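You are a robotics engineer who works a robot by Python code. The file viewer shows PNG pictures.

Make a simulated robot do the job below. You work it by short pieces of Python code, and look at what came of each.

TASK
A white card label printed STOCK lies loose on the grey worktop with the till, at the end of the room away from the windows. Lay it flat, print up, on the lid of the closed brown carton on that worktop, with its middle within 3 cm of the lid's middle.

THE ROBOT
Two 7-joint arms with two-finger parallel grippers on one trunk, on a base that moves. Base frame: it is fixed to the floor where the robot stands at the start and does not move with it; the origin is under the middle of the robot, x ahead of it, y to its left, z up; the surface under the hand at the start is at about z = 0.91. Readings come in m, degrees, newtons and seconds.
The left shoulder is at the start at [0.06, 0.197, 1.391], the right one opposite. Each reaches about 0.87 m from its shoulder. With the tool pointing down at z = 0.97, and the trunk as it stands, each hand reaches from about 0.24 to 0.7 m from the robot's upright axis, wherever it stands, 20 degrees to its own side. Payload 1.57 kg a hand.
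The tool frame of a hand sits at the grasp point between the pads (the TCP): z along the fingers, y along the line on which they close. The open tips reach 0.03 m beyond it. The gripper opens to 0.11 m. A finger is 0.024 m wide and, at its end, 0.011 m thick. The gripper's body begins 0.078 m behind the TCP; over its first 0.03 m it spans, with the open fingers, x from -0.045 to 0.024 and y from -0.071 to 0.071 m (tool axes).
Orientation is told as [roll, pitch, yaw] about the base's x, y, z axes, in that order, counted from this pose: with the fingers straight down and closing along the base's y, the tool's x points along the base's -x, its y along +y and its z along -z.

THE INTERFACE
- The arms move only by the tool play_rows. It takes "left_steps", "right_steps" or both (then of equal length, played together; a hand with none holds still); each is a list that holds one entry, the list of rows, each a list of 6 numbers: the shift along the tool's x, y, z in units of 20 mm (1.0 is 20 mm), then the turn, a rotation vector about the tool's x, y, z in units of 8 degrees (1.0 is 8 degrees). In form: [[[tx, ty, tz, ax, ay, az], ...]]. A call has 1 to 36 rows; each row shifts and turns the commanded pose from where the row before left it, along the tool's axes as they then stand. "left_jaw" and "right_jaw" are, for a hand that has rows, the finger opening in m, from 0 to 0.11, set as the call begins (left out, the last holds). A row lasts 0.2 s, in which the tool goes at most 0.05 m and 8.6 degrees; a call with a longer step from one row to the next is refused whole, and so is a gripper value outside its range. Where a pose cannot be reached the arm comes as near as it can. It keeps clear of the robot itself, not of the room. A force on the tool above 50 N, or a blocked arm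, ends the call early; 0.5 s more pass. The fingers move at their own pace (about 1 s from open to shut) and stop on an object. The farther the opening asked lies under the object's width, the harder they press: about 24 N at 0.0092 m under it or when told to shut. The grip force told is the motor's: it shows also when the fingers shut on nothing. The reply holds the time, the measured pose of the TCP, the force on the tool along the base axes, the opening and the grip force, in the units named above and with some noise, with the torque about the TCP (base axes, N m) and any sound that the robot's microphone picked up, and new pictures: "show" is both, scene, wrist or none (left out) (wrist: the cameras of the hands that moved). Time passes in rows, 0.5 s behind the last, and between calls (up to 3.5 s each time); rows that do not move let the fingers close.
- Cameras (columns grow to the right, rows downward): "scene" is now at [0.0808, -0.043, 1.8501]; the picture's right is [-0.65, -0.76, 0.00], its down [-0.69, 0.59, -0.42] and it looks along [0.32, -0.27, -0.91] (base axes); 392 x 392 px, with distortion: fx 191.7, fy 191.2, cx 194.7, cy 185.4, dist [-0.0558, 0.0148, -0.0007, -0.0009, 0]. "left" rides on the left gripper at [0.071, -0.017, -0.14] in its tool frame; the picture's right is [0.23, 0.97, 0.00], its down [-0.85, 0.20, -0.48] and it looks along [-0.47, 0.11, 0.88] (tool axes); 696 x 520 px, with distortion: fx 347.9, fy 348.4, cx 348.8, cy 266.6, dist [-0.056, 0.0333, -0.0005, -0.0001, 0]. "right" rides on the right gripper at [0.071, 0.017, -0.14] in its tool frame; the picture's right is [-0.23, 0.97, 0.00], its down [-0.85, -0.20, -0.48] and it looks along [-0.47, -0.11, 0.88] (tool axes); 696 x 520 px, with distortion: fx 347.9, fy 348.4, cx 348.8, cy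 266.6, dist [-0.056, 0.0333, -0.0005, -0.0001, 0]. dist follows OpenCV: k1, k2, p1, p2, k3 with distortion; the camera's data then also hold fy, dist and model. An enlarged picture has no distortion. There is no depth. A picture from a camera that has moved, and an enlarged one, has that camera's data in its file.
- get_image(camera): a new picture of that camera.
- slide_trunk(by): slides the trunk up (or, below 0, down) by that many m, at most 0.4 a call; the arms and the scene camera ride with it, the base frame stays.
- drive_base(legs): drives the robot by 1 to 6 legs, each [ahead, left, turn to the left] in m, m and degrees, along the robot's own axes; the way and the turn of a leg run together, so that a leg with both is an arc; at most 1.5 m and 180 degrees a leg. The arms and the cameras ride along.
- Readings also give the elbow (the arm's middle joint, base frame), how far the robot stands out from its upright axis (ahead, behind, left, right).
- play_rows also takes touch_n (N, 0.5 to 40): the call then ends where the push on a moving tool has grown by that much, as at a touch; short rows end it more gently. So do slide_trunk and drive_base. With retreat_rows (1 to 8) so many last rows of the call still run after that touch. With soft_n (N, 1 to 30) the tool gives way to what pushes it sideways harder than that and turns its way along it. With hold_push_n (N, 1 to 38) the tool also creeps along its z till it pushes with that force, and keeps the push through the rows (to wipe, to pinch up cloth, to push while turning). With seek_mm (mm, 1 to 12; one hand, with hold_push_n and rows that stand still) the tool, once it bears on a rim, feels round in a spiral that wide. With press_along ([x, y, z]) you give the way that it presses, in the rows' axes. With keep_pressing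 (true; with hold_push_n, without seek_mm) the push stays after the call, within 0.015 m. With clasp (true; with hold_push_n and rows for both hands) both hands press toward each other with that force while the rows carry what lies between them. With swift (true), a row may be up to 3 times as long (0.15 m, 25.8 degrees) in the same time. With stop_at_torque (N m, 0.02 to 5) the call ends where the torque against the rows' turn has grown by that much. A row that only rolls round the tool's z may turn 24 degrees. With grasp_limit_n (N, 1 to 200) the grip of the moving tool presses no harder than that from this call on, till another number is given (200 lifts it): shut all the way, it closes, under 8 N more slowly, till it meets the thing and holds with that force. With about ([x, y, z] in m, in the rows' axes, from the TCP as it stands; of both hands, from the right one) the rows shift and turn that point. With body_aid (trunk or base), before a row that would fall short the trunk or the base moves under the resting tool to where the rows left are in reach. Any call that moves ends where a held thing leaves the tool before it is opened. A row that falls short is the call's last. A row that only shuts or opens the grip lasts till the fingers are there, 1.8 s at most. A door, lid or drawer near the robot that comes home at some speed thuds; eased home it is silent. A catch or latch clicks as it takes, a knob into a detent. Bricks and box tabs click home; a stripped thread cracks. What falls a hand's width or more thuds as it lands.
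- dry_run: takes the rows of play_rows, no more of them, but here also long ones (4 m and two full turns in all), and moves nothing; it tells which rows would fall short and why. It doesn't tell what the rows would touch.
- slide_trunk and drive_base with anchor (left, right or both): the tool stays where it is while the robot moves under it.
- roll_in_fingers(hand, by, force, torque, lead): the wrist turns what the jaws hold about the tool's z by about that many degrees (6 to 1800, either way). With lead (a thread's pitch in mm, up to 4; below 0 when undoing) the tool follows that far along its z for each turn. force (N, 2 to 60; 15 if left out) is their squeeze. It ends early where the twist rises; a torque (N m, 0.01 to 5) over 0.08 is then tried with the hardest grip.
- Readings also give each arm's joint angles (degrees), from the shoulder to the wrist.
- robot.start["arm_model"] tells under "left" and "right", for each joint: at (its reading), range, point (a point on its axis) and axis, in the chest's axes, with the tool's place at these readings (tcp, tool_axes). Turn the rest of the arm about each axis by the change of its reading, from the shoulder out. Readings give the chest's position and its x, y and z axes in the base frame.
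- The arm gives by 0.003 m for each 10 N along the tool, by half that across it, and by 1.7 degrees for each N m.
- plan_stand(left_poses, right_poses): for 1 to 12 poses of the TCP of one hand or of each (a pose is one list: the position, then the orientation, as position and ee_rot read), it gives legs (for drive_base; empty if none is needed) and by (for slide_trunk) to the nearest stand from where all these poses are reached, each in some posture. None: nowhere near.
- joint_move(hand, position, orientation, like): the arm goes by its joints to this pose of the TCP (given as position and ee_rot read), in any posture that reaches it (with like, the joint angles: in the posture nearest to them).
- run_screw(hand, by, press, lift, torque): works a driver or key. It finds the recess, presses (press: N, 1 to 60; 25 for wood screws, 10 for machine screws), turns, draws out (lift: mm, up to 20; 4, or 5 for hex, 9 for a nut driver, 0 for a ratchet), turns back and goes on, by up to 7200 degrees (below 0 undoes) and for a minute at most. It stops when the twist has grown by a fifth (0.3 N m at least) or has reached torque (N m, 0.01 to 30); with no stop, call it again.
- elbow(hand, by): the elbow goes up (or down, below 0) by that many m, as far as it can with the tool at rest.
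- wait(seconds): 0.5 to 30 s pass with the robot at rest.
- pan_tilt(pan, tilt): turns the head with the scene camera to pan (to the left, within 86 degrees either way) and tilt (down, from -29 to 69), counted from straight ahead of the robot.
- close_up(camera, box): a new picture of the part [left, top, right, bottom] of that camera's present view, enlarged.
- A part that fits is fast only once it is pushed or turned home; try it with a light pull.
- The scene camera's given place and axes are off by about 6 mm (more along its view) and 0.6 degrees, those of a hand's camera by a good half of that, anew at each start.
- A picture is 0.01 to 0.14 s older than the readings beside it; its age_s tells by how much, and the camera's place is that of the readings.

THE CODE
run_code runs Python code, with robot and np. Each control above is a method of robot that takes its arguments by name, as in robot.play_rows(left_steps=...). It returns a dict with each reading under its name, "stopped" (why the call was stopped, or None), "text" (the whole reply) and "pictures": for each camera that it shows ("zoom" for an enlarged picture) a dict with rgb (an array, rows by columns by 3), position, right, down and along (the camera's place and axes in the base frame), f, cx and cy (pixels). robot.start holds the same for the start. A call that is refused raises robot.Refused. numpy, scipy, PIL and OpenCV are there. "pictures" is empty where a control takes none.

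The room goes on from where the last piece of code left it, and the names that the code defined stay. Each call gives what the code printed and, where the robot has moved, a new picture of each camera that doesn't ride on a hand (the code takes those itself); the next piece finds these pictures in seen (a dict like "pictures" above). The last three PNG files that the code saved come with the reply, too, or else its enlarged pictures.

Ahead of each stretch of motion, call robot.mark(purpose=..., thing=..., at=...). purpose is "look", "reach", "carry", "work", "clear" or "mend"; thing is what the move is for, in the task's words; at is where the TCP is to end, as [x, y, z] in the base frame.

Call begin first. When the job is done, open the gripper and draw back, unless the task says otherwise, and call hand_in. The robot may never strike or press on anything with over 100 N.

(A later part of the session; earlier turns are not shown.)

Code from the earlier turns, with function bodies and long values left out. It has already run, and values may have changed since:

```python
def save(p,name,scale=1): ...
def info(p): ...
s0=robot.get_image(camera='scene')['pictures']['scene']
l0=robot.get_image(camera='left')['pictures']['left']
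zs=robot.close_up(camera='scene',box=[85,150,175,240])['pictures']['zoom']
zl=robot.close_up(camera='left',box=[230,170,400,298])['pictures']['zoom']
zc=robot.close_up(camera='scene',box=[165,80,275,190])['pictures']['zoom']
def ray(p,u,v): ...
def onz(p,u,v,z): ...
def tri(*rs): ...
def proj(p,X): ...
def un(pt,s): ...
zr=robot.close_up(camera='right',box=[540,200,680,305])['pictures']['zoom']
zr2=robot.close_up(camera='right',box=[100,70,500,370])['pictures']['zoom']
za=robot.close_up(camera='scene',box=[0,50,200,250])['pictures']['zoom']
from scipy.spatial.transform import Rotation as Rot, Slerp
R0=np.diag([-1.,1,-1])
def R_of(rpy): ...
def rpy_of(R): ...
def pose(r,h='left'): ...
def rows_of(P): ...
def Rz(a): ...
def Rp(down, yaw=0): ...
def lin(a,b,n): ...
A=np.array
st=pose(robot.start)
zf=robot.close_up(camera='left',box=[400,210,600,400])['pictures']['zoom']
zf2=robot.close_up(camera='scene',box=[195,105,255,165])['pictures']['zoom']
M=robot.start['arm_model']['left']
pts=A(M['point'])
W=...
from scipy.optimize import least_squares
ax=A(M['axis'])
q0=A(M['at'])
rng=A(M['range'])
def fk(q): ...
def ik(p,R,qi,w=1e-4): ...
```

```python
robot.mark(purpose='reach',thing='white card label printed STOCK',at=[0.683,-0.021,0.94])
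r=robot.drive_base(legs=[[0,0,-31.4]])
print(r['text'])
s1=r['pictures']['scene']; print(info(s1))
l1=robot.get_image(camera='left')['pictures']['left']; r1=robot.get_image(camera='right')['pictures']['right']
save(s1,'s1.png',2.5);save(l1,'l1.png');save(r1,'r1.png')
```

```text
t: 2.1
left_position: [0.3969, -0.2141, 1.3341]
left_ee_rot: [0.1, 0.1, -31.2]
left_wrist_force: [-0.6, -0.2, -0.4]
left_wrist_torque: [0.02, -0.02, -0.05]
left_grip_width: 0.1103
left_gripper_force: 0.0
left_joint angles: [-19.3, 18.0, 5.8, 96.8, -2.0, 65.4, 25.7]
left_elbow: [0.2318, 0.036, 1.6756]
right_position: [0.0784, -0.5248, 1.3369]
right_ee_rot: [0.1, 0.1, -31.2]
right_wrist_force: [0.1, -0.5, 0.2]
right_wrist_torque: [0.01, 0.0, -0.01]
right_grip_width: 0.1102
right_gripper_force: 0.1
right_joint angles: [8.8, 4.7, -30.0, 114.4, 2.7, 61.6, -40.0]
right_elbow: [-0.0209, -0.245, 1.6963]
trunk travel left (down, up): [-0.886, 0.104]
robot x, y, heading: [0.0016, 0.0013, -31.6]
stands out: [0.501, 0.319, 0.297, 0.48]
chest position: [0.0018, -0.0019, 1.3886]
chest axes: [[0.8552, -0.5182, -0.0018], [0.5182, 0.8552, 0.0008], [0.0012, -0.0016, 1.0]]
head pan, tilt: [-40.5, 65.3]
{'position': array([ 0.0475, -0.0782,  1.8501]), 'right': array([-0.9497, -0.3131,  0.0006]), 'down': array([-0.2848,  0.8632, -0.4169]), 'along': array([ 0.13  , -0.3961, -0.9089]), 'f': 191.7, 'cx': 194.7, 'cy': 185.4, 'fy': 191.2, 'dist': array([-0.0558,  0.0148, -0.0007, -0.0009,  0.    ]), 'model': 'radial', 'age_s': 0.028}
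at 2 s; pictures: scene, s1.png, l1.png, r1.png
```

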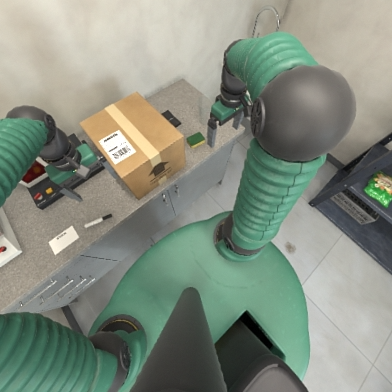

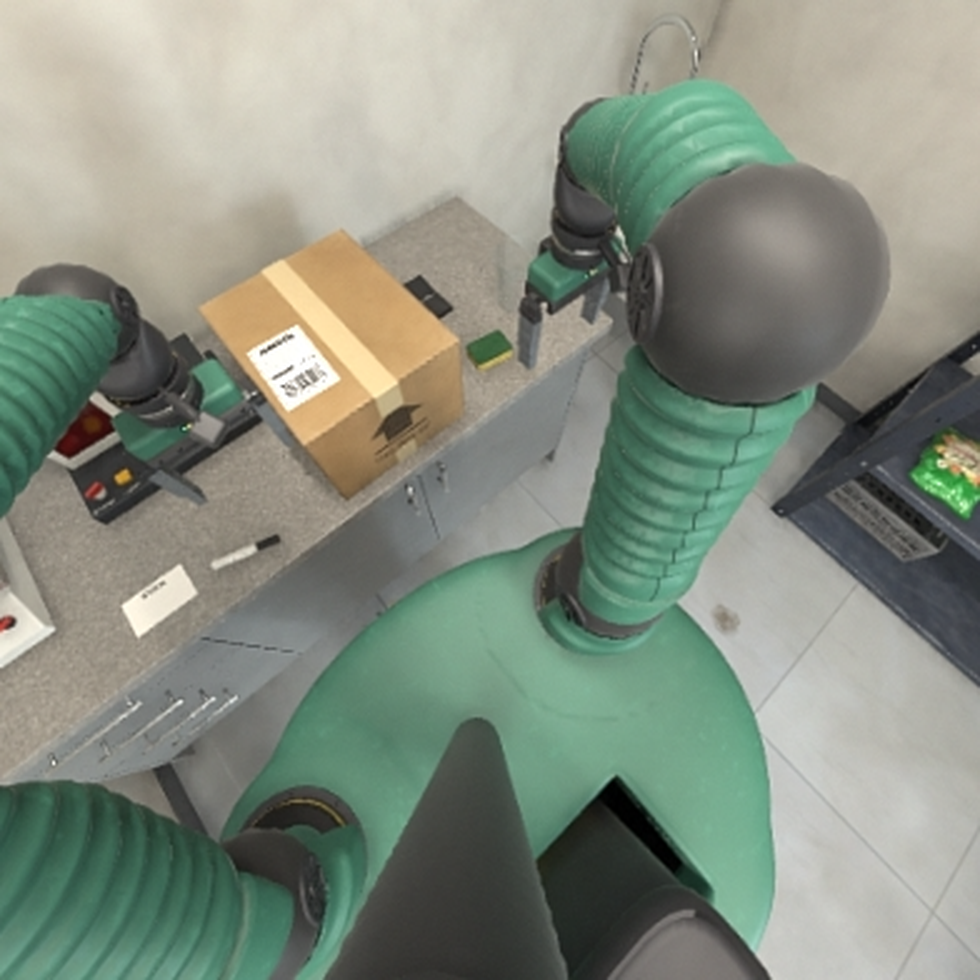

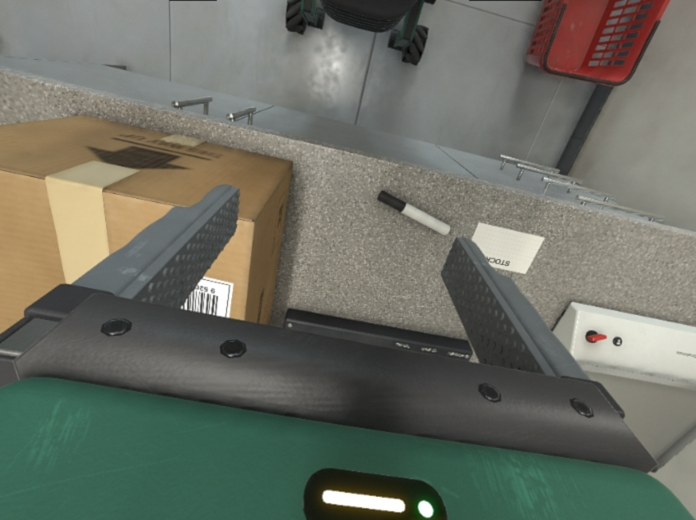

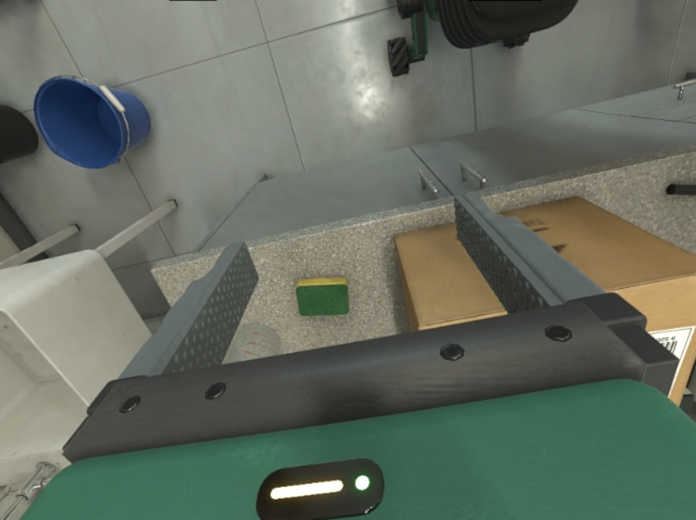

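```python
zc1=robot.close_up(camera='scene',box=[72,85,192,205])['pictures']['zoom']; save(zc1,'zc1.png',2.5)
zl1=robot.close_up(camera='left',box=[430,170,600,298])['pictures']['zoom']; save(zl1,'zl1.png',1.5)
zl1c=robot.close_up(camera='left',box=[0,80,330,327])['pictures']['zoom']; save(zl1c,'zl1c.png',1.5)
zs1=robot.close_up(camera='scene',box=[30,205,110,285])['pictures']['zoom']
```

```text
at 2 s; pictures: zc1.png, zl1.png, zl1c.png
```

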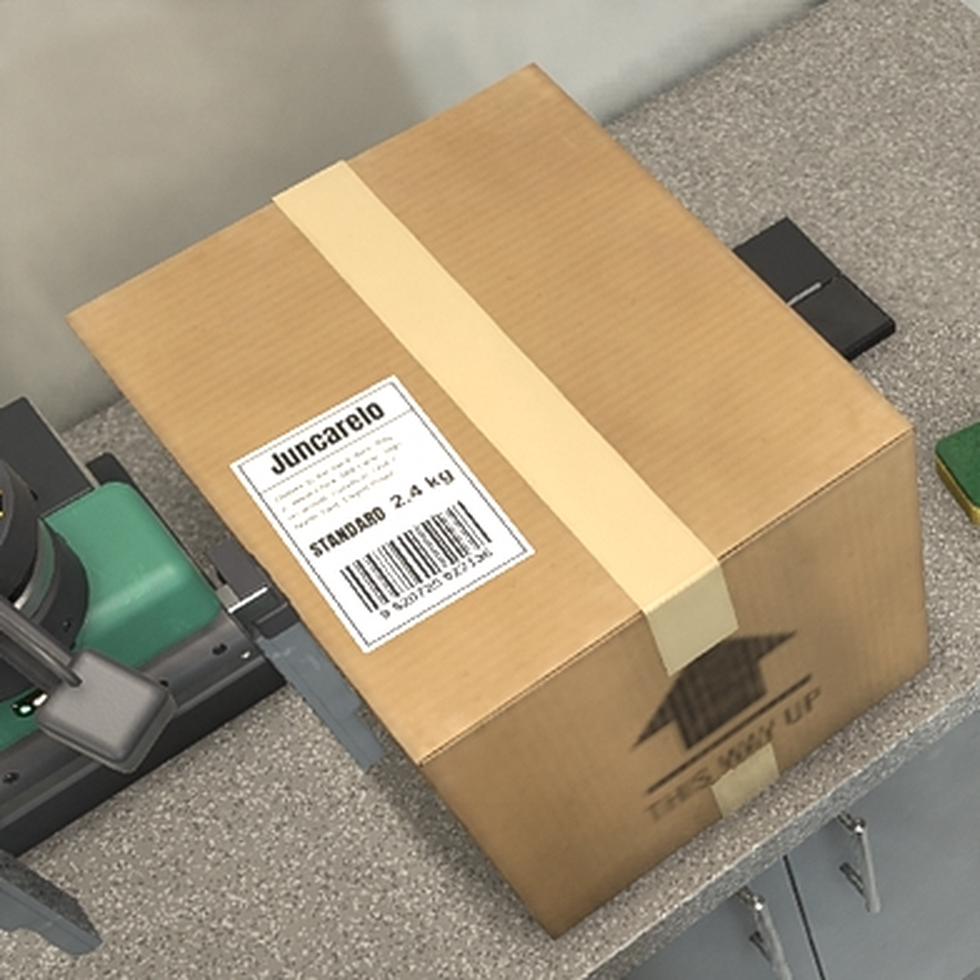

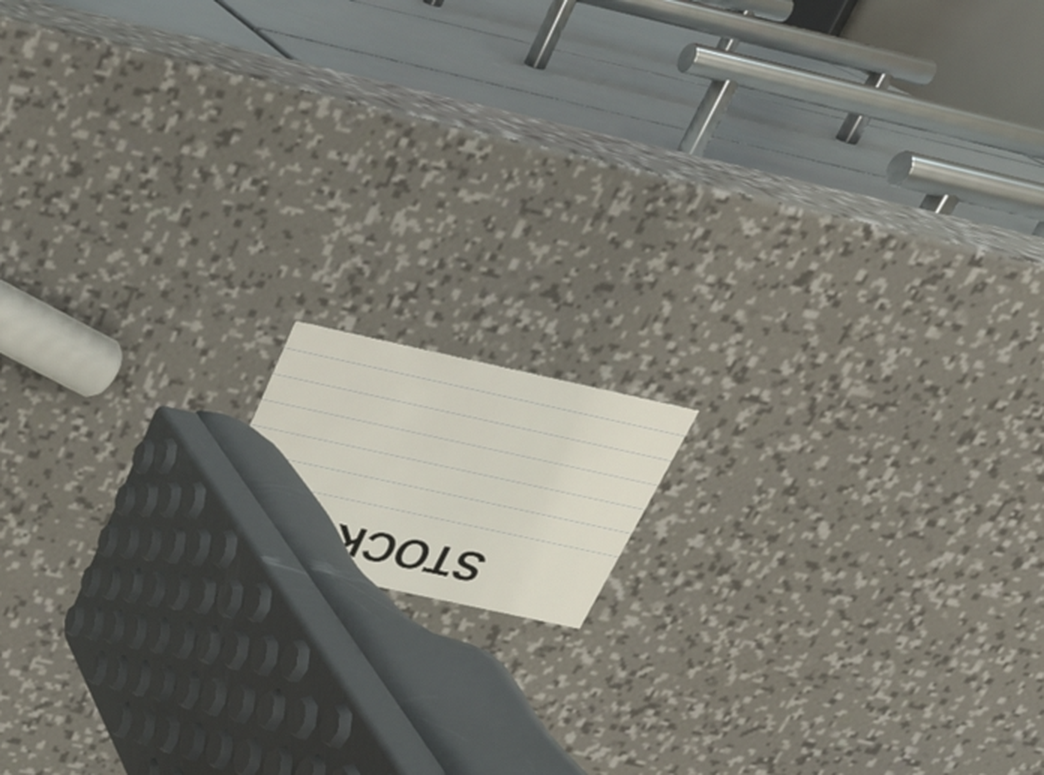

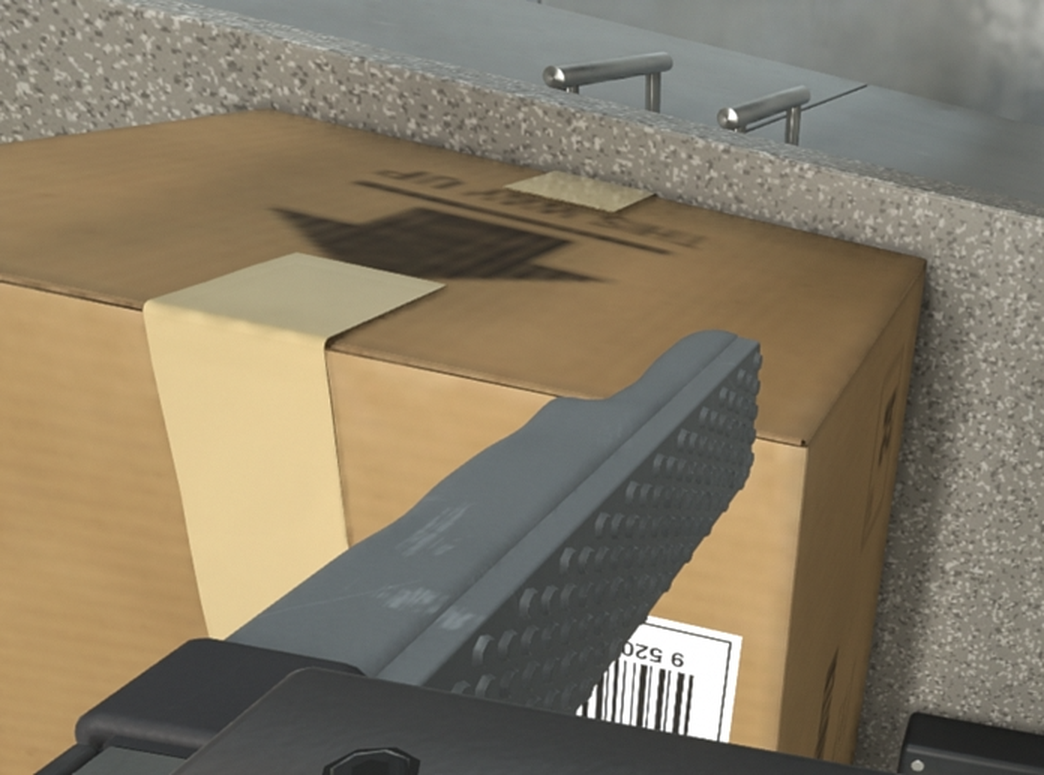

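```python
YAW=-31.2; Wm=Rz(YAW)
def w2b(p): return Wm@A(p,float)
def b2w(p): return Wm.T@A(p,float)
def corr(p,d):
    B=np.c_[p['right'],p['down'],p['along']]
    U,_,Vt=np.linalg.svd(B);B=U@Vt
    B2=B@Rot.from_rotvec(d[3:]).as_matrix()
    q=dict(p); q['position']=A(p['position'])+B@d[:3]; q['right'],q['down'],q['along']=B2.T
    return q
obs=[]
def add(cam,p,s,d,sig=1.0):
    for k,v in d.items(): obs.append((cam,p,k,A(un(v,s)),sig))
add('scene',zs,2,dict(cFL=(175,256),cFR=(378,228),cNR=(381,335),cNL=(171,367)))
add('left',zl,1.5,dict(cFL=(525,711),cFR=(201,458),cNR=(364,283),cNL=(690,558)))
add('right',zr,1.5,dict(cNR=(279,322),cNL=(700,461)))
add('left',zl1,1.5,dict(cNR=(296,322),cNL=(699,411),cFL=(580,629)))
add('scene',zc,2,dict(tNL=(165,563),tFL=(85,117),bNL=(176,744),pL=(390,531),pR=(467,521)))
add('scene',zc1,2.5,dict(tNL=(418,763),tFL=(66,318),tFR=(533,63),tNR=(913,428),bNL=(556,940),bNR=(929,663),pL=(643,612),pR=(719,560),lab=(367,653)))
add('right',zr2,1.5,dict(tNR=(63,139),bNR=(322,89),bNL=(829,261),pL=(610,311),pR=(476,265),lab=(845,564)))
add('left',zl1c,1.5,dict(tNL=(806,446),bNL=(926,260),bNR=(258,110),pL=(325,346),pR=(143,308),lab=(742,636)))
add('left',l0,1,dict(bNL=(119,46)))
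add('right',r1,1,dict(bNR=(394,235),bNL=(578,196)))
def model(x):
    zt,cn,ce,ca,cl_,cw,bn,be,ba,bw,bd,bz,tw=x[:13]
    P={}
    for k,(a,b) in dict(FL=(1,1),FR=(1,-1),NR=(-1,-1),NL=(-1,1)).items():
        P['c'+k]=w2b(A([cn,ce,zt])+Rz(ca)@A([a*cw/2,b*cl_/2,0]))
        P['t'+k]=w2b(A([bn,be,bz])+Rz(ba)@A([a*bd/2,b*bw/2,0]))
        P['b'+k]=w2b(A([bn,be,zt])+Rz(ba)@A([a*bd/2,b*bw/2,0]))
    P['pL']=w2b(A([bn,be,bz])+Rz(ba)@A([-bd/2,tw/2,0]));P['pR']=w2b(A([bn,be,bz])+Rz(ba)@A([-bd/2,-tw/2,0]))
    P['lab']=w2b([x[13],x[14],bz])
    D=dict(scene=x[15:21],left=x[21:27],right=x[27:33])
    return P,D
def res(x):
    P,D=model(x); out=[]
    for cam,p,k,uv,sig in obs:
        out+=list((proj(corr(p,D[cam]),P[k])-uv)/p['f']/0.002/sig)
    for cam,s in (('scene',1),('left',.6),('right',.6)):
        out+=list(D[cam][:3]/(.006*s))+list(D[cam][3:]/np.radians(.6*s))
    out.append((x[0]-.91)/.004)
    return A(out)
x0=np.r_[.91,.58,.335,0,.127,.076,.72,-.21,0,.32,.39,1.155,.05,.6,-.06,np.zeros(18)]
sol=least_squares(res,x0,x_scale='jac'); X=sol.x
print(dict(zip('zt,cn,ce,ca,cl,cw,bn,be,ba,bw,bd,bz,tw'.split(','),np.round(X[:13],4))))
print(np.sqrt(np.diag(np.linalg.inv(sol.jac.T@sol.jac)))[:13])
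Pm,D=model(X)
for k in D: print(k,D[k][:3],np.degrees(D[k][3:]))
print(np.round(sol.fun,1))
for pt in [(385,8),(560,165),(770,360),(1030,600)]: print(b2w(onz(corr(zl,D['left']),*un(pt,1.5),X[0])))
for pt in [(10,25),(500,142),(1030,262)]: print(b2w(onz(corr(zl1,D['left']),*un(pt,1.5),X[0])))
print('handle end',b2w(tri(ray(corr(zl1,D['left']),*un((900,168),1.5)),ray(corr(zs,D['scene']),*un((86,543),2)),ray(corr(zr,D['right']),*un((850,196),1.5)))[0]))
```

```text
{'zt': np.float64(0.9143), 'cn': np.float64(0.5827), 'ce': np.float64(0.3396), 'ca': np.float64(0.3728), 'cl': np.float64(0.1268), 'cw': np.float64(0.0752), 'bn': np.float64(0.7063), 'be': np.float64(-0.2094), 'ba': np.float64(0.4279), 'bw': np.float64(0.3189), 'bd': np.float64(0.3761), 'bz': np.float64(1.172), 'tw': np.float64(0.0483)}
[0.003  0.0031 0.0027 0.3859 0.0011 0.001  0.0037 0.0026 0.2178 0.0018
 0.0031 0.0024 0.0006]
scene [0.0062 0.0012 0.0023] [-0.2442  0.4444 -0.1369]
left [-0.0007  0.0023  0.005 ] [-0.287   0.1079 -0.0342]
right [-0.0037 -0.001  -0.0014] [ 0.0529  0.2313 -0.1723]
[ 0.1  0.5 -0.1  0.  -0.1 -0.3  0.5 -0.5 -0.3  0.4 -0.4  0.1 -0.5  0.3
 -0.3  0.6  0.5 -0.4  0.6 -0.3  0.  -0.2 -0.1 -0.1  0.  -0.5  1.   0.1
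 -0.3  0.4 -0.5  0.1 -0.3  0.2 -0.  -0.2  0.4  0.  -0.4 -0.1  0.   0.
  0.4 -0.4 -0.6  0.2  0.4 -0.  -0.1 -0.2 -0.5  0.1  0.1  0.2  0.2 -1.1
  0.2  0.1  0.3  0.1  0.1 -0.3 -0.1  1.7 -0.5 -0.3 -0.3 -0.4  0.  -0.1
  1.2 -0.7  0.2  0.2 -0.3  0.3  0.5  0.2 -0.1 -0.  -1.2  0.6 -0.3 -0.3
  1.   0.2  0.4 -0.4  0.7 -0.2 -0.2  0.6  1.4 -0.8  0.3 -0.1 -1.  -0.3
 -0.4  0.1  0.6 -0.5  1.1]
[0.4818 0.231  0.9143]
[0.481  0.2925 0.9143]
[0.4815 0.3742 0.9143]
[0.4818 0.4866 0.9143]
[0.4842 0.167  0.9143]
[0.4837 0.3094 0.9143]
[0.4814 0.4717 0.9143]
handle end [0.482  0.5059 0.7991]
at 2 s; pictures: none, as the robot has not moved
```

```python
from scipy.interpolate import PchipInterpolator
from math import comb
def WP(p,down,yaw=0): return (w2b(p),Rp(down,YAW+yaw))
def bez(cp,t):
    cp=A(cp,float); n=len(cp)-1
    return sum(comb(n,i)*t**i*(1-t)**(n-i)*cp[i] for i in range(n+1))
def timed(f,v=.04,w=7.,ramp=3):
    ts=np.linspace(0,1,400); P=[f(t) for t in ts]
    d=[max(np.linalg.norm(b[0]-a[0])/v,np.degrees(Rot.from_matrix(a[1].T@b[1]).magnitude())/w,1e-9) for a,b in zip(P[:-1],P[1:])]
    s=np.r_[0,np.cumsum(d)]; n=1
    while True:
        sp=A([min(1,(i+.7)/ramp,(n-i-.3)/ramp) for i in range(n)])
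        if sp.sum()>=s[-1]: break
        n+=1
    u=np.r_[0,np.cumsum(sp)]/sp.sum()*s[-1]
    return [f(t) for t in np.interp(u,s,ts)]
def rep(r):
    p,R=pose(r); Rw=Wm.T@R
    print('t',r['t'],'stopped',r['stopped'],'| w',b2w(p),'z-axis',Rw[:,2],'x-axis',Rw[:,0],'| F',b2w(r['left_wrist_force']),'T',r['left_wrist_torque'],'grip',r['left_grip_width'],r['left_gripper_force'],'\n  q',r['left_joint angles'],'chest',r['chest position'])
cur=pose(r); goal=WP([.595,.34,.966],90)
sl=Slerp([0,1],Rot.from_matrix([cur[1],goal[1]]))
cp=[cur[0],w2b([.56,.28,1.22]),goal[0]+A([0,0,.11]),goal[0]]
P=timed(lambda t:(bez(cp,t),sl(1-(1-t)**1.8).as_matrix()),v=.042,w=7.5)
rows=rows_of(P); print(len(rows))
d=robot.dry_run(left_steps=[rows]); print(d['text'])
if 'every row' in d['text']:
    robot.mark(purpose='reach',thing='white card label printed STOCK',at=[float(x) for x in w2b([.595,.34,.944])])
    r=robot.play_rows(left_steps=[rows],left_jaw=0.0,show='wrist'); rep(r)
    l2=r['pictures']['left']; save(l2,'l2.png',1.5)
```

```text
16
every row is in reach
t 6.3 stopped None | w [0.5923 0.3401 0.9684] z-axis [ 0.0035 -0.0018 -1.    ] x-axis [-0.0017 -1.      0.0017] | F [ 0.4096  0.4819 -0.4   ] T [0.01, 0.01, -0.02] grip 0.0 19.5 
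  q [8.2, 79.8, -13.7, 58.2, 20.0, 43.8, 64.6] chest [0.0035, -0.0011, 1.3898]
at 6 s; pictures: scene, l2.png
```

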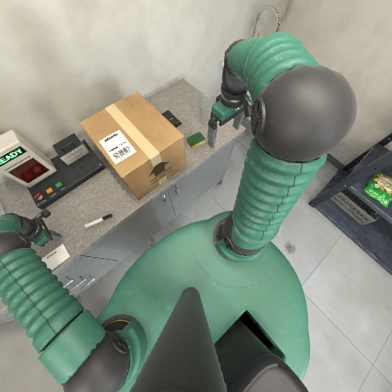

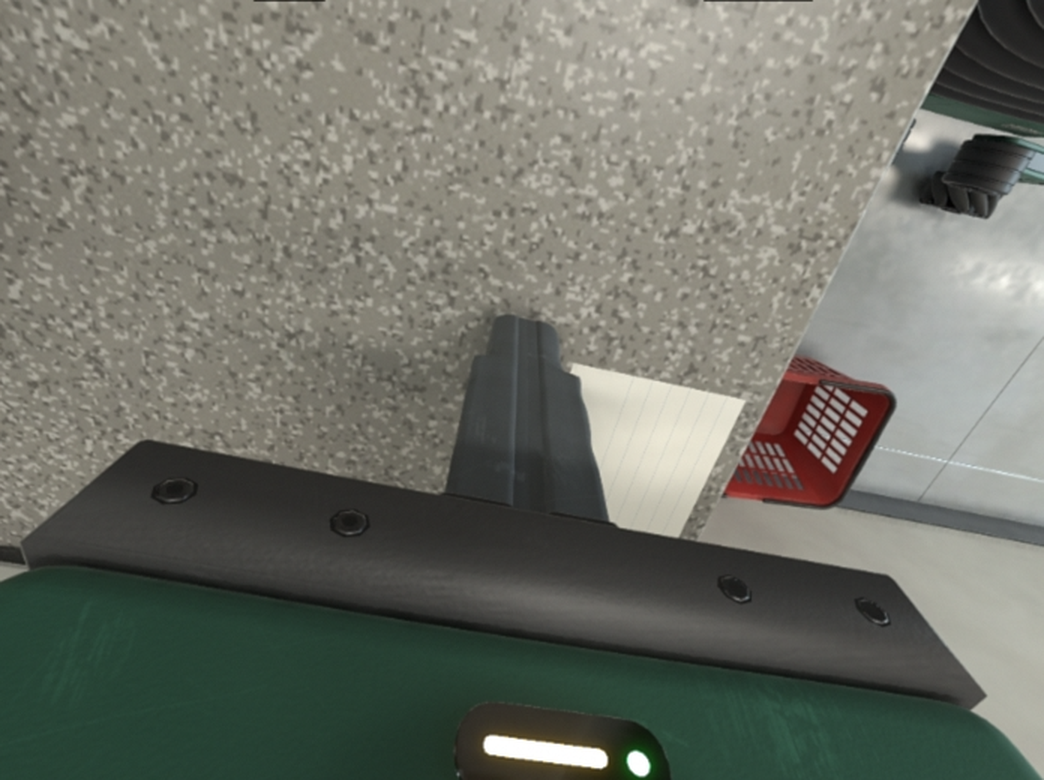

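```python
print(r['text'])
c2=corr(l2,D['left'])
for pt in [(573,364),(745,400),(681,537),(978,2),(800,350),(697,538)]: print(b2w(onz(c2,*un(pt,1.5),.914)))
print([b2w(p[0]) for p in P])
zs2=robot.close_up(camera='scene',box=[20,205,110,295])['pictures']['zoom']; save(zs2,'zs2.png',2.5)
save(zs1,'zs1.png',2.5)
l2b=robot.get_image(camera='left')['pictures']['left']; save(l2b,'l2b.png',1.5)
```

```text
t: 6.3
left_position: [0.6828, -0.0159, 0.9684]
left_ee_rot: [-0.2, 0.1, 58.7]
left_wrist_force: [0.6, 0.2, -0.4]
left_wrist_torque: [0.01, 0.01, -0.02]
left_grip_width: 0.0
left_gripper_force: 19.5
left_joint angles: [8.2, 79.8, -13.7, 58.2, 20.0, 43.8, 64.6]
left_elbow: [0.4438, 0.0234, 1.414]
right_position: [0.0786, -0.5245, 1.3371]
right_ee_rot: [0.1, 0.1, -31.2]
right_wrist_force: [-0.5, -0.3, 0.2]
right_wrist_torque: [0.01, 0.01, -0.01]
right_grip_width: 0.1102
right_gripper_force: 0.0
right_joint angles: [8.9, 4.6, -30.1, 114.5, 2.7, 61.6, -40.2]
right_elbow: [-0.0226, -0.2489, 1.6981]
left joints allow a turn about the tool's z of: [270.0, -120.0]
trunk travel left (down, up): [-0.886, 0.104]
robot x, y, heading: [0.0016, 0.0013, -31.6]
stands out: [0.648, 0.319, 0.391, 0.479]
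chest position: [0.0035, -0.0011, 1.3898]
chest axes: [[0.8556, -0.5177, -0.0024], [0.5177, 0.8556, 0.0001], [0.002, -0.0013, 1.0]]
head pan, tilt: [-40.5, 65.2]
[0.5681 0.3547 0.914 ]
[0.4928 0.3542 0.914 ]
[0.4908 0.4326 0.914 ]
[0.4825 0.2135 0.914 ]
[0.4806 0.3279 0.914 ]
[0.4828 0.4315 0.914 ]
[array([0.4504, 0.0225, 1.3341]), array([0.4539, 0.0307, 1.3304]), array([0.4624, 0.0505, 1.3212]), array([0.4756, 0.0812, 1.3059]), array([0.4898, 0.114 , 1.2878]), array([0.5036, 0.1454, 1.2685]), array([0.5169, 0.1755, 1.2478]), array([0.5297, 0.2041, 1.2255]), array([0.542 , 0.2312, 1.2013]), array([0.5538, 0.2565, 1.1749]), array([0.5648, 0.28  , 1.1455]), array([0.5751, 0.3013, 1.1121]), array([0.5839, 0.3189, 1.0753]), array([0.5904, 0.3316, 1.0361]), array([0.594 , 0.3381, 0.9993]), array([0.5949, 0.3398, 0.9757]), array([0.595, 0.34 , 0.966])]
at 6 s; pictures: zs2.png, zs1.png, l2b.png
```

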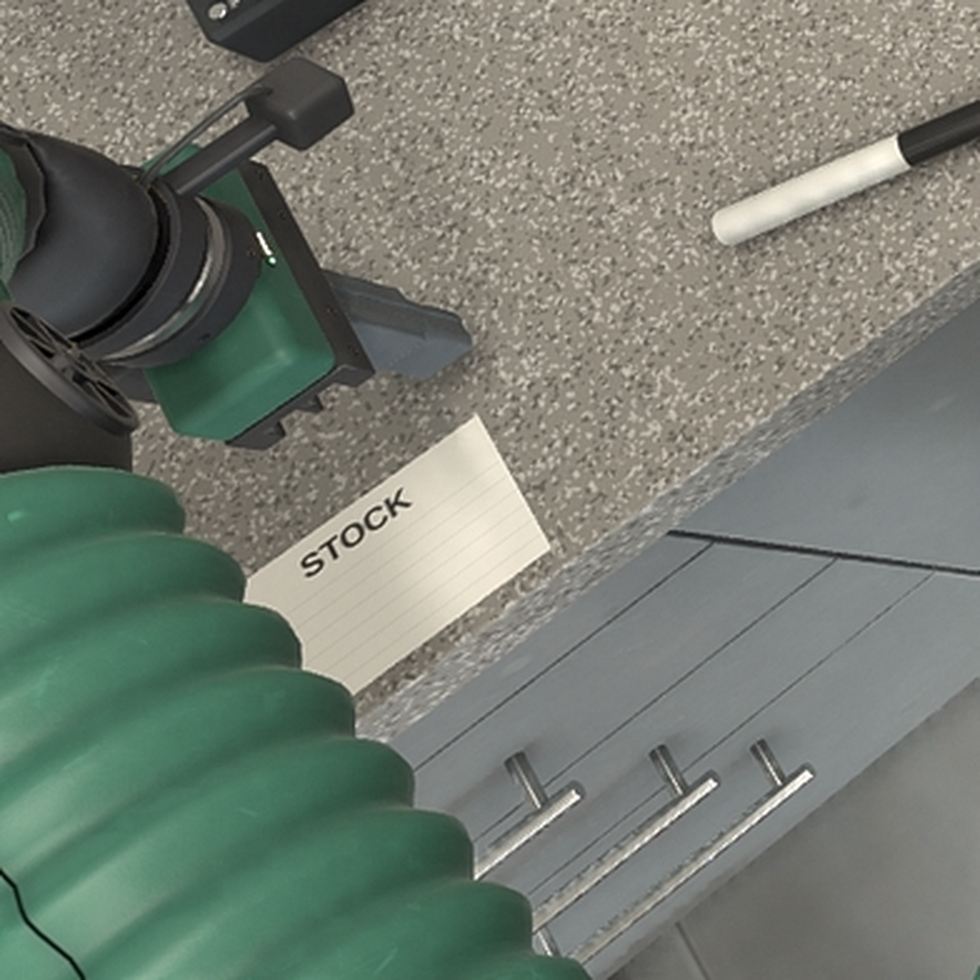

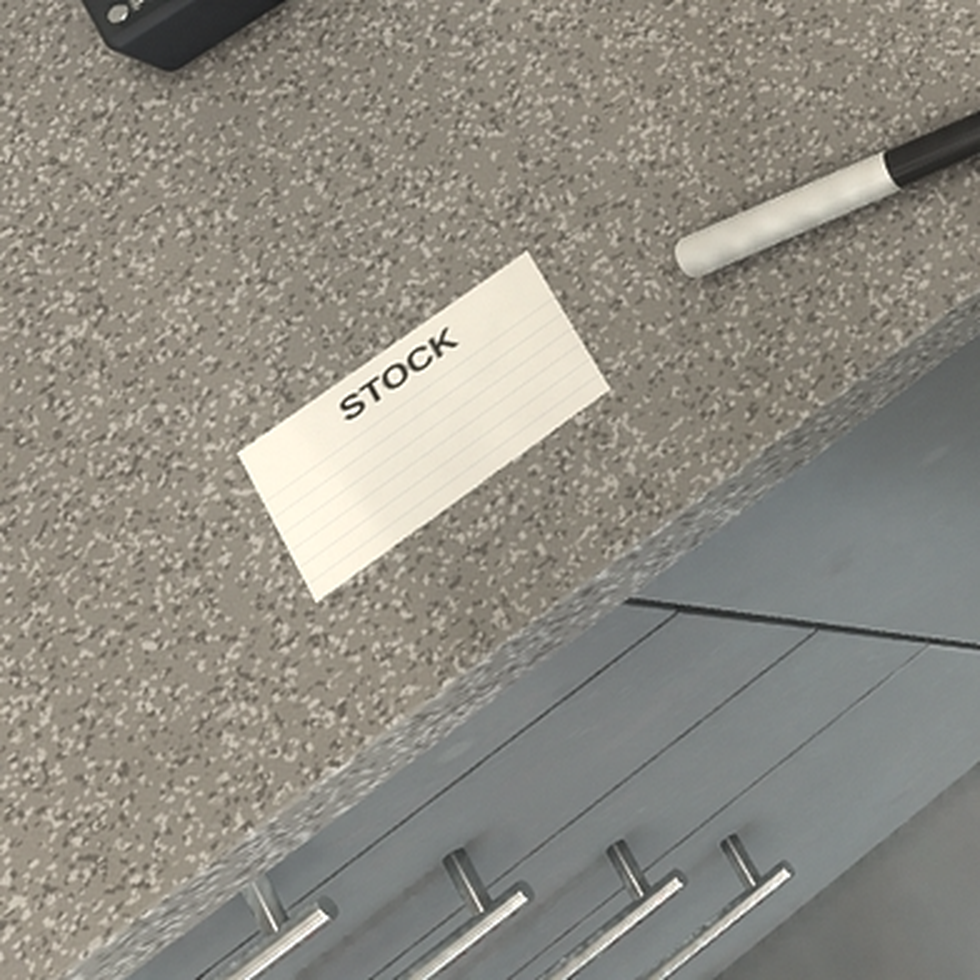

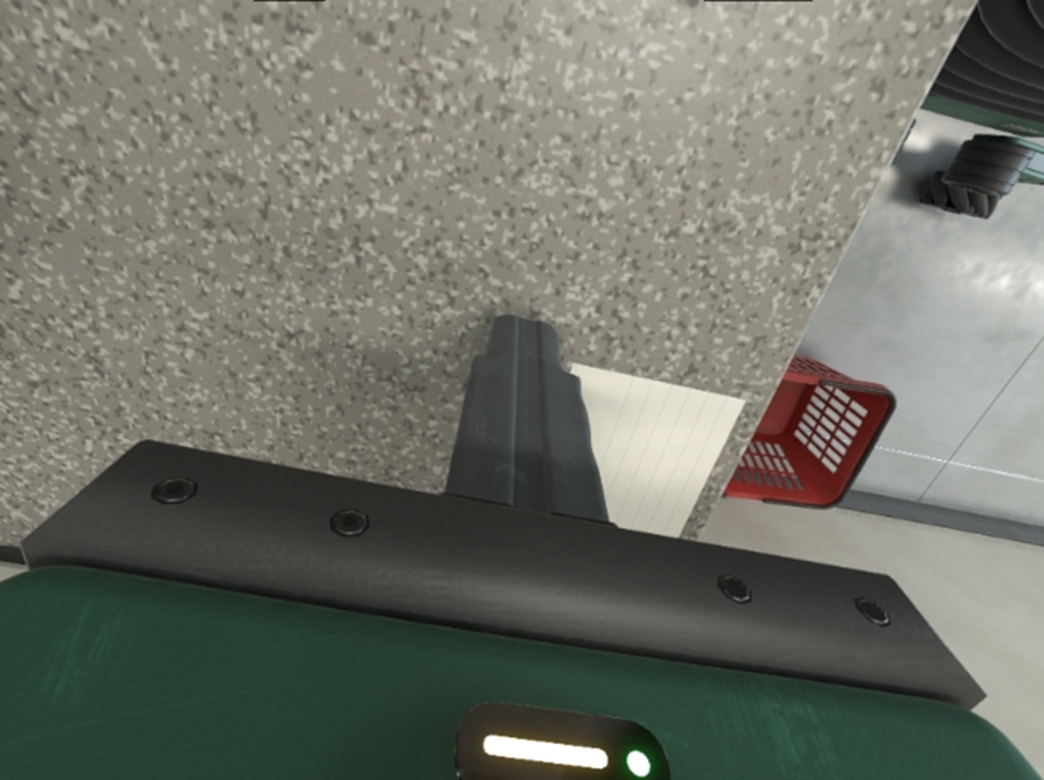

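```python
cur=pose(r); goal=WP([.543,.418,.957],90)
sl=Slerp([0,1],Rot.from_matrix([cur[1],goal[1]]))
cp=[cur[0],goal[0]+A([0,0,.012]),goal[0]]
P=timed(lambda t:(bez(cp,t),sl(t).as_matrix()),v=.022,ramp=2)
rows=rows_of(P); print(len(rows))
robot.mark(purpose='reach',thing='white card label printed STOCK',at=[float(x) for x in w2b([.543,.418,.944])])
r=robot.play_rows(left_steps=[rows],show='wrist'); rep(r)
l3=r['pictures']['left']; save(l3,'l3.png',1.5)
```

```text
6
t 7.9 stopped None | w [0.5446 0.4191 0.956 ] z-axis [-0.0035  0.     -1.    ] x-axis [-0.0017 -1.      0.    ] | F [0.2566 0.1554 0.5   ] T [0.0, -0.01, 0.01] grip 0.0 18.7 
  q [17.6, 78.7, -12.6, 63.7, 19.5, 39.5, 54.5] chest [0.0033, -0.0015, 1.3891]
at 8 s; pictures: scene, l3.png
```

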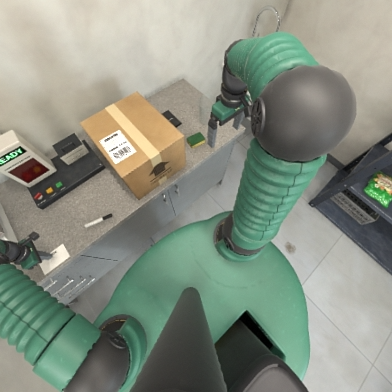

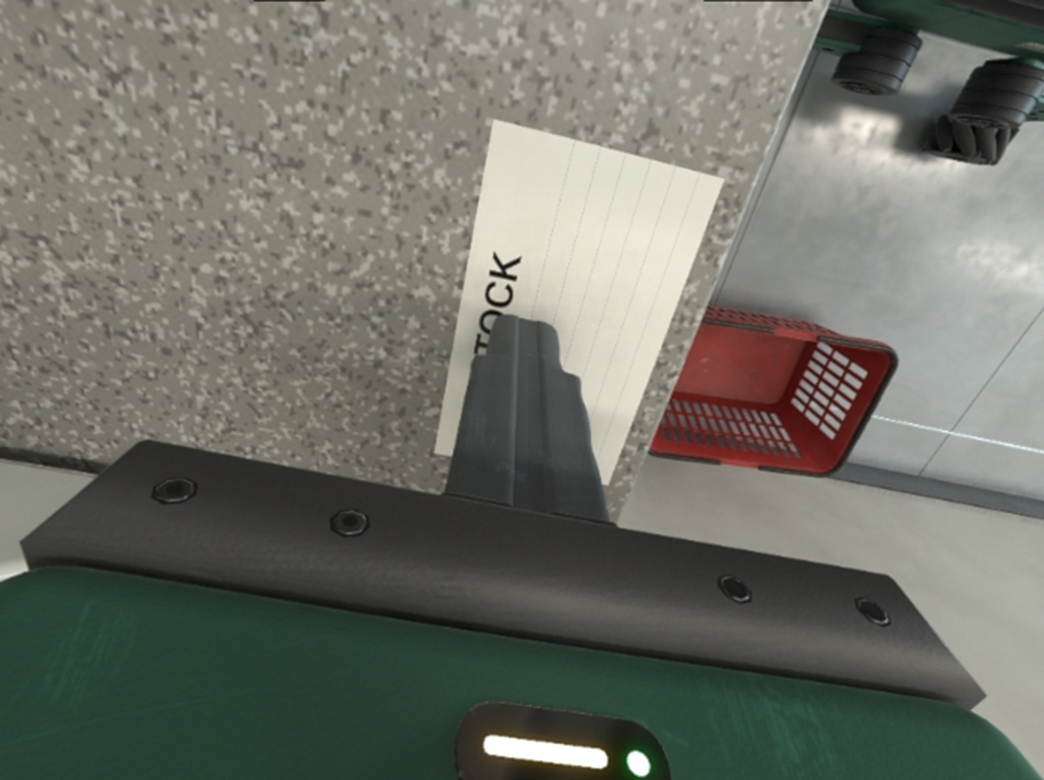

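```python
c3=corr(l3,D['left'])
for pt in [(493,119),(724,180),(608,486),(434,454),(827,2),(720,285),(620,520)]: print(b2w(onz(c3,*un(pt,1.5),.914)))
print(b2w(tri(ray(c3,*un((493,119),1.5)),ray(c2,*un((573,364),1.5)))[0]),b2w(tri(ray(c3,*un((724,180),1.5)),ray(c2,*un((745,400),1.5)))[0]))
r=robot.play_rows(left_steps=[[[0,0,.15,0,0,0]]*2+[[0,0,.08,0,0,0]]*11],touch_n=2.5,show='wrist'); rep(r)
print(r['text'])
l4=r['pictures']['left']; save(l4,'l4.png',1.5)
```

```text
[0.5689 0.3545 0.914 ]
[0.4929 0.3545 0.914 ]
[0.4922 0.4811 0.914 ]
[0.5681 0.4812 0.914 ]
[0.4834 0.3044 0.914 ]
[0.4804 0.3871 0.914 ]
[0.481  0.4984 0.914 ]
[0.5686 0.3544 0.9152] [0.4927 0.3544 0.9135]
t 10.4 stopped stopped in row 10 (left hand): the force on the tool changed by as much as was asked; the commanded pose now lies on the row's line, as far along as the tool got | w [0.5434 0.42   0.9408] z-axis [-0.0035  0.0018 -1.    ] x-axis [-0.0017 -1.     -0.0017] | F [-0.1867 -0.4638  0.3   ] T [-0.01, -0.03, 0.0] grip 0.0 18.7 
  q [17.9, 81.0, -12.5, 62.0, 19.6, 39.0, 54.5] chest [0.0034, -0.0017, 1.3891]
t: 10.4
left_position: [0.6824, 0.0777, 0.9408]
left_ee_rot: [0.2, -0.1, 58.7]
left_wrist_force: [-0.4, -0.3, 0.3]
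left_wrist_torque: [-0.01, -0.03, 0.0]
left_grip_width: 0.0
left_gripper_force: 18.7
left_joint angles: [17.9, 81.0, -12.5, 62.0, 19.6, 39.0, 54.5]
left_elbow: [0.4591, 0.0711, 1.4063]
right_position: [0.078, -0.5251, 1.3366]
right_ee_rot: [0.0, 0.1, -31.2]
right_wrist_force: [-0.5, 0.4, 0.0]
right_wrist_torque: [-0.02, -0.03, 0.02]
right_grip_width: 0.1102
right_gripper_force: 0.1
right_joint angles: [8.9, 4.7, -30.1, 114.4, 2.7, 61.6, -40.2]
right_elbow: [-0.0191, -0.2506, 1.6982]
left joints allow a turn about the tool's z of: [260.0, -130.0]
trunk travel left (down, up): [-0.886, 0.104]
robot x, y, heading: [0.0016, 0.0013, -31.6]
stands out: [0.6, 0.319, 0.473, 0.479]
chest position: [0.0034, -0.0017, 1.3891]
chest axes: [[0.8556, -0.5177, -0.0024], [0.5177, 0.8556, -0.0003], [0.0022, -0.001, 1.0]]
head pan, tilt: [-40.5, 65.2]
stopped in row 10 (left hand): the force on the tool changed by as much as was asked; the commanded pose now lies on the row's line, as far along as the tool got
at 10 s; pictures: scene, l4.png
```

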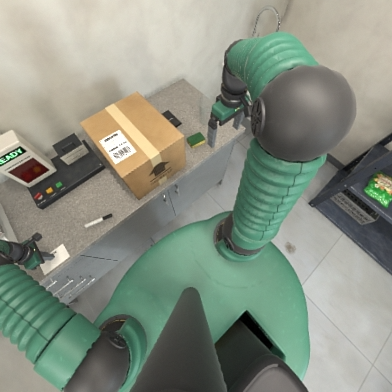

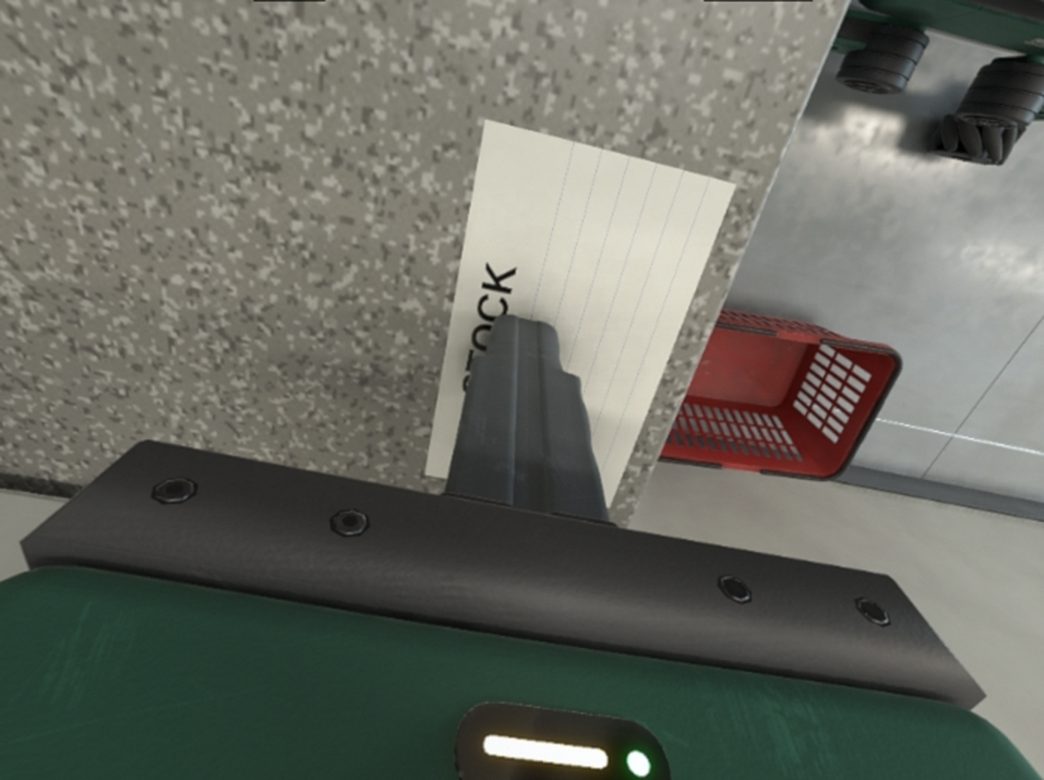

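```python
cur=pose(r)
robot.mark(purpose='work',thing='white card label printed STOCK',at=[float(x) for x in w2b([.5035,.42,.9405])])
steps=[0,0,2,4,5.5,6,6,6,5.5,3.5,1.5]
dirn=cur[1].T@w2b([-1,0,0])
rows=[[float(x) for x in np.r_[dirn*s/20,0,0,0]] for s in steps]
r=robot.play_rows(left_steps=[rows],hold_push_n=4,show='wrist'); rep(r)
l5=r['pictures']['left']; save(l5,'l5.png',1.5)
```

```text
t 13.0 stopped None | w [0.503  0.4191 0.9405] z-axis [-0.0017  0.0017 -1.    ] x-axis [-0.0017 -1.     -0.0017] | F [0.9072 0.4325 4.    ] T [-0.06, -0.02, 0.02] grip 0.0 18.6 
  q [19.7, 75.8, -10.6, 75.0, 20.2, 30.9, 50.0] chest [0.0014, -0.0026, 1.3897]
at 13 s; pictures: scene, l5.png
```

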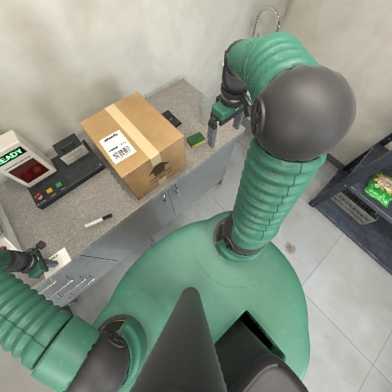

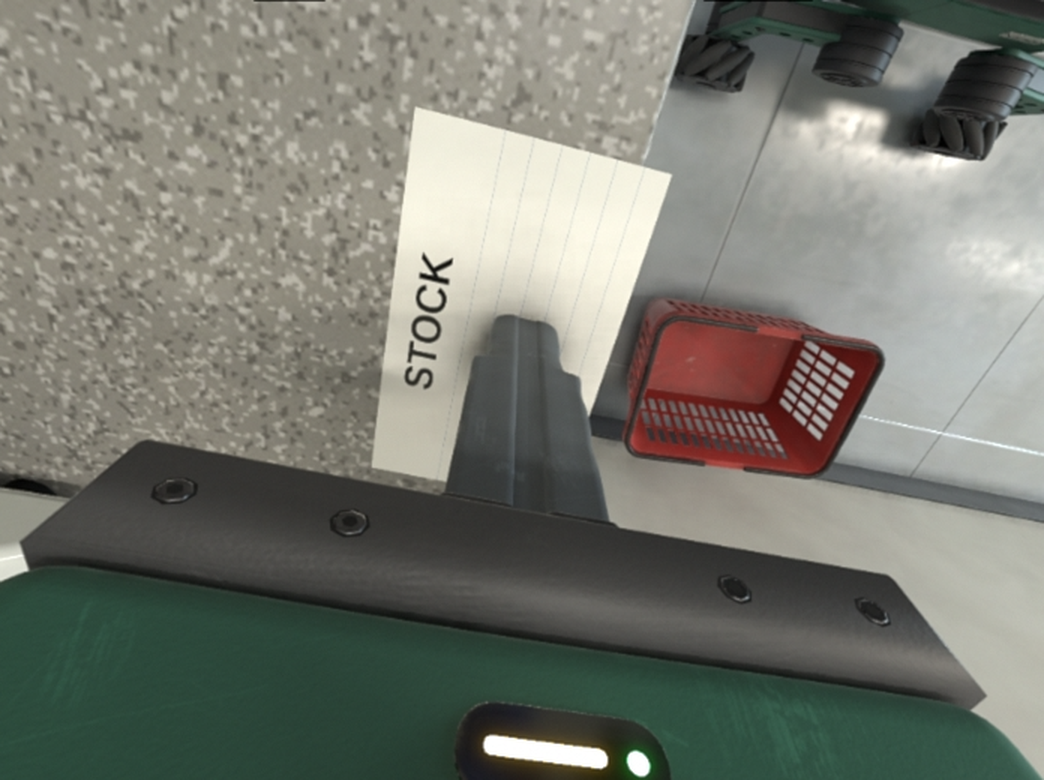

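```python
c5=corr(l5,D['left'])
for pt in [(415,107),(672,174),(372,467),(590,417),(695,2),(644,164)]: print(b2w(onz(c5,*un(pt,1.5),.914)))
print('finger seam tip',b2w(onz(c5,*un((521,319),1.5),.914)),b2w(onz(c5,*un((530,320),1.5),.914)))
p0,Rt=pose(robot.start)
for cam in (l0,corr(l0,D['left'])):
    print([Rt.T@(onz(cam,*pt,p0[2]-.03)-p0) for pt in [(238.5,188),(456,238),(441,273),(236,232)]])
zt=robot.close_up(camera='left',box=[290,160,450,280])['pictures']['zoom']; save(zt,'zt.png',1.5)
zs3=robot.close_up(camera='scene',box=[25,230,90,295])['pictures']['zoom']; save(zs3,'zs3.png',2.5)
```

```text
[0.5484 0.3564 0.914 ]
[0.4726 0.3565 0.914 ]
[0.5487 0.4824 0.914 ]
[0.4726 0.4415 0.914 ]
[0.4814 0.3162 0.914 ]
[0.4815 0.3559 0.914 ]
finger seam tip [0.5057 0.4104 0.914 ] [0.5027 0.4101 0.914 ]
[array([ 0.0112, -0.0609,  0.0299]), array([0.0103, 0.055 , 0.0301]), array([-0.0119,  0.0547,  0.0301]), array([-0.013 , -0.0602,  0.0298])]
[array([ 0.007 , -0.0592,  0.0299]), array([0.0062, 0.0547, 0.0301]), array([-0.0157,  0.0544,  0.03  ]), array([-0.0168, -0.0585,  0.0298])]
at 13 s; pictures: zt.png, zs3.png
```

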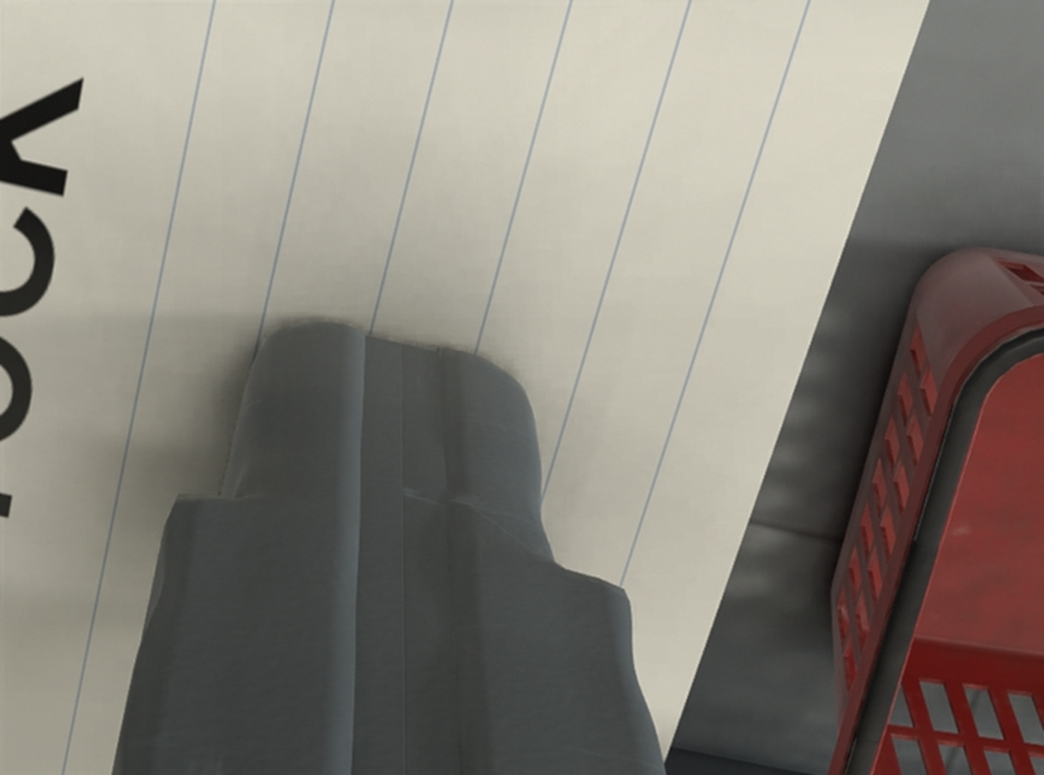

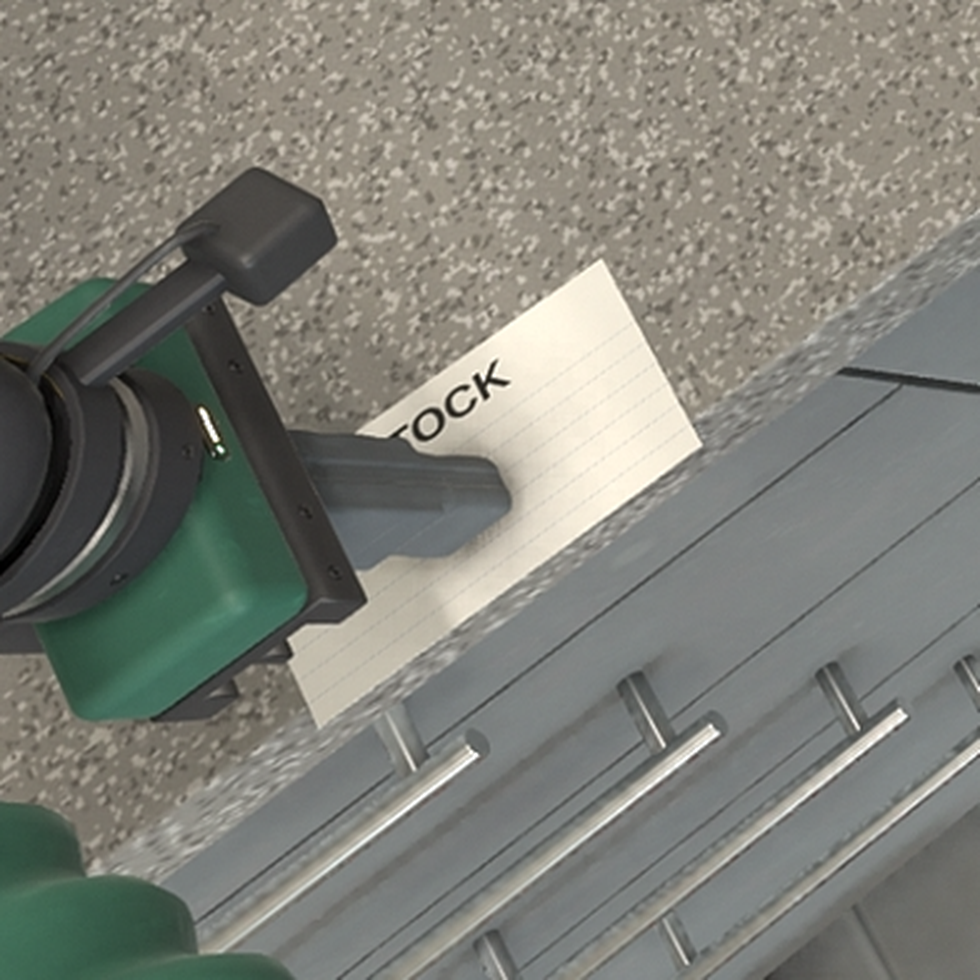

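```python
print('seam',b2w(onz(corr(zt,D['left']),*un((403,343),1.5),.914)))
cur=pose(r)
robot.mark(purpose='work',thing='white card label printed STOCK',at=[float(x) for x in w2b([.484,.419,.9405])])
dirn=cur[1].T@w2b([-1,0,0])
rows=[[float(x) for x in np.r_[dirn*s/20,0,0,0]] for s in [3,5,5,4,1.5]]
r=robot.play_rows(left_steps=[rows],hold_push_n=2.2,show='wrist'); rep(r)
l6=r['pictures']['left']; save(l6,'l6.png',1.5)
```

```text
seam [0.5035 0.4099 0.914 ]
t 14.4 stopped None | w [0.4848 0.4187 0.9412] z-axis [-0.0035  0.0018 -1.    ] x-axis [-0.0017 -1.     -0.0017] | F [0.  0.  1.6] T [-0.01, -0.03, -0.02] grip 0.0 18.7 
  q [20.8, 73.8, -9.7, 80.3, 20.3, 27.6, 48.2] chest [0.0018, -0.0022, 1.3897]
at 14 s; pictures: scene, l6.png
```

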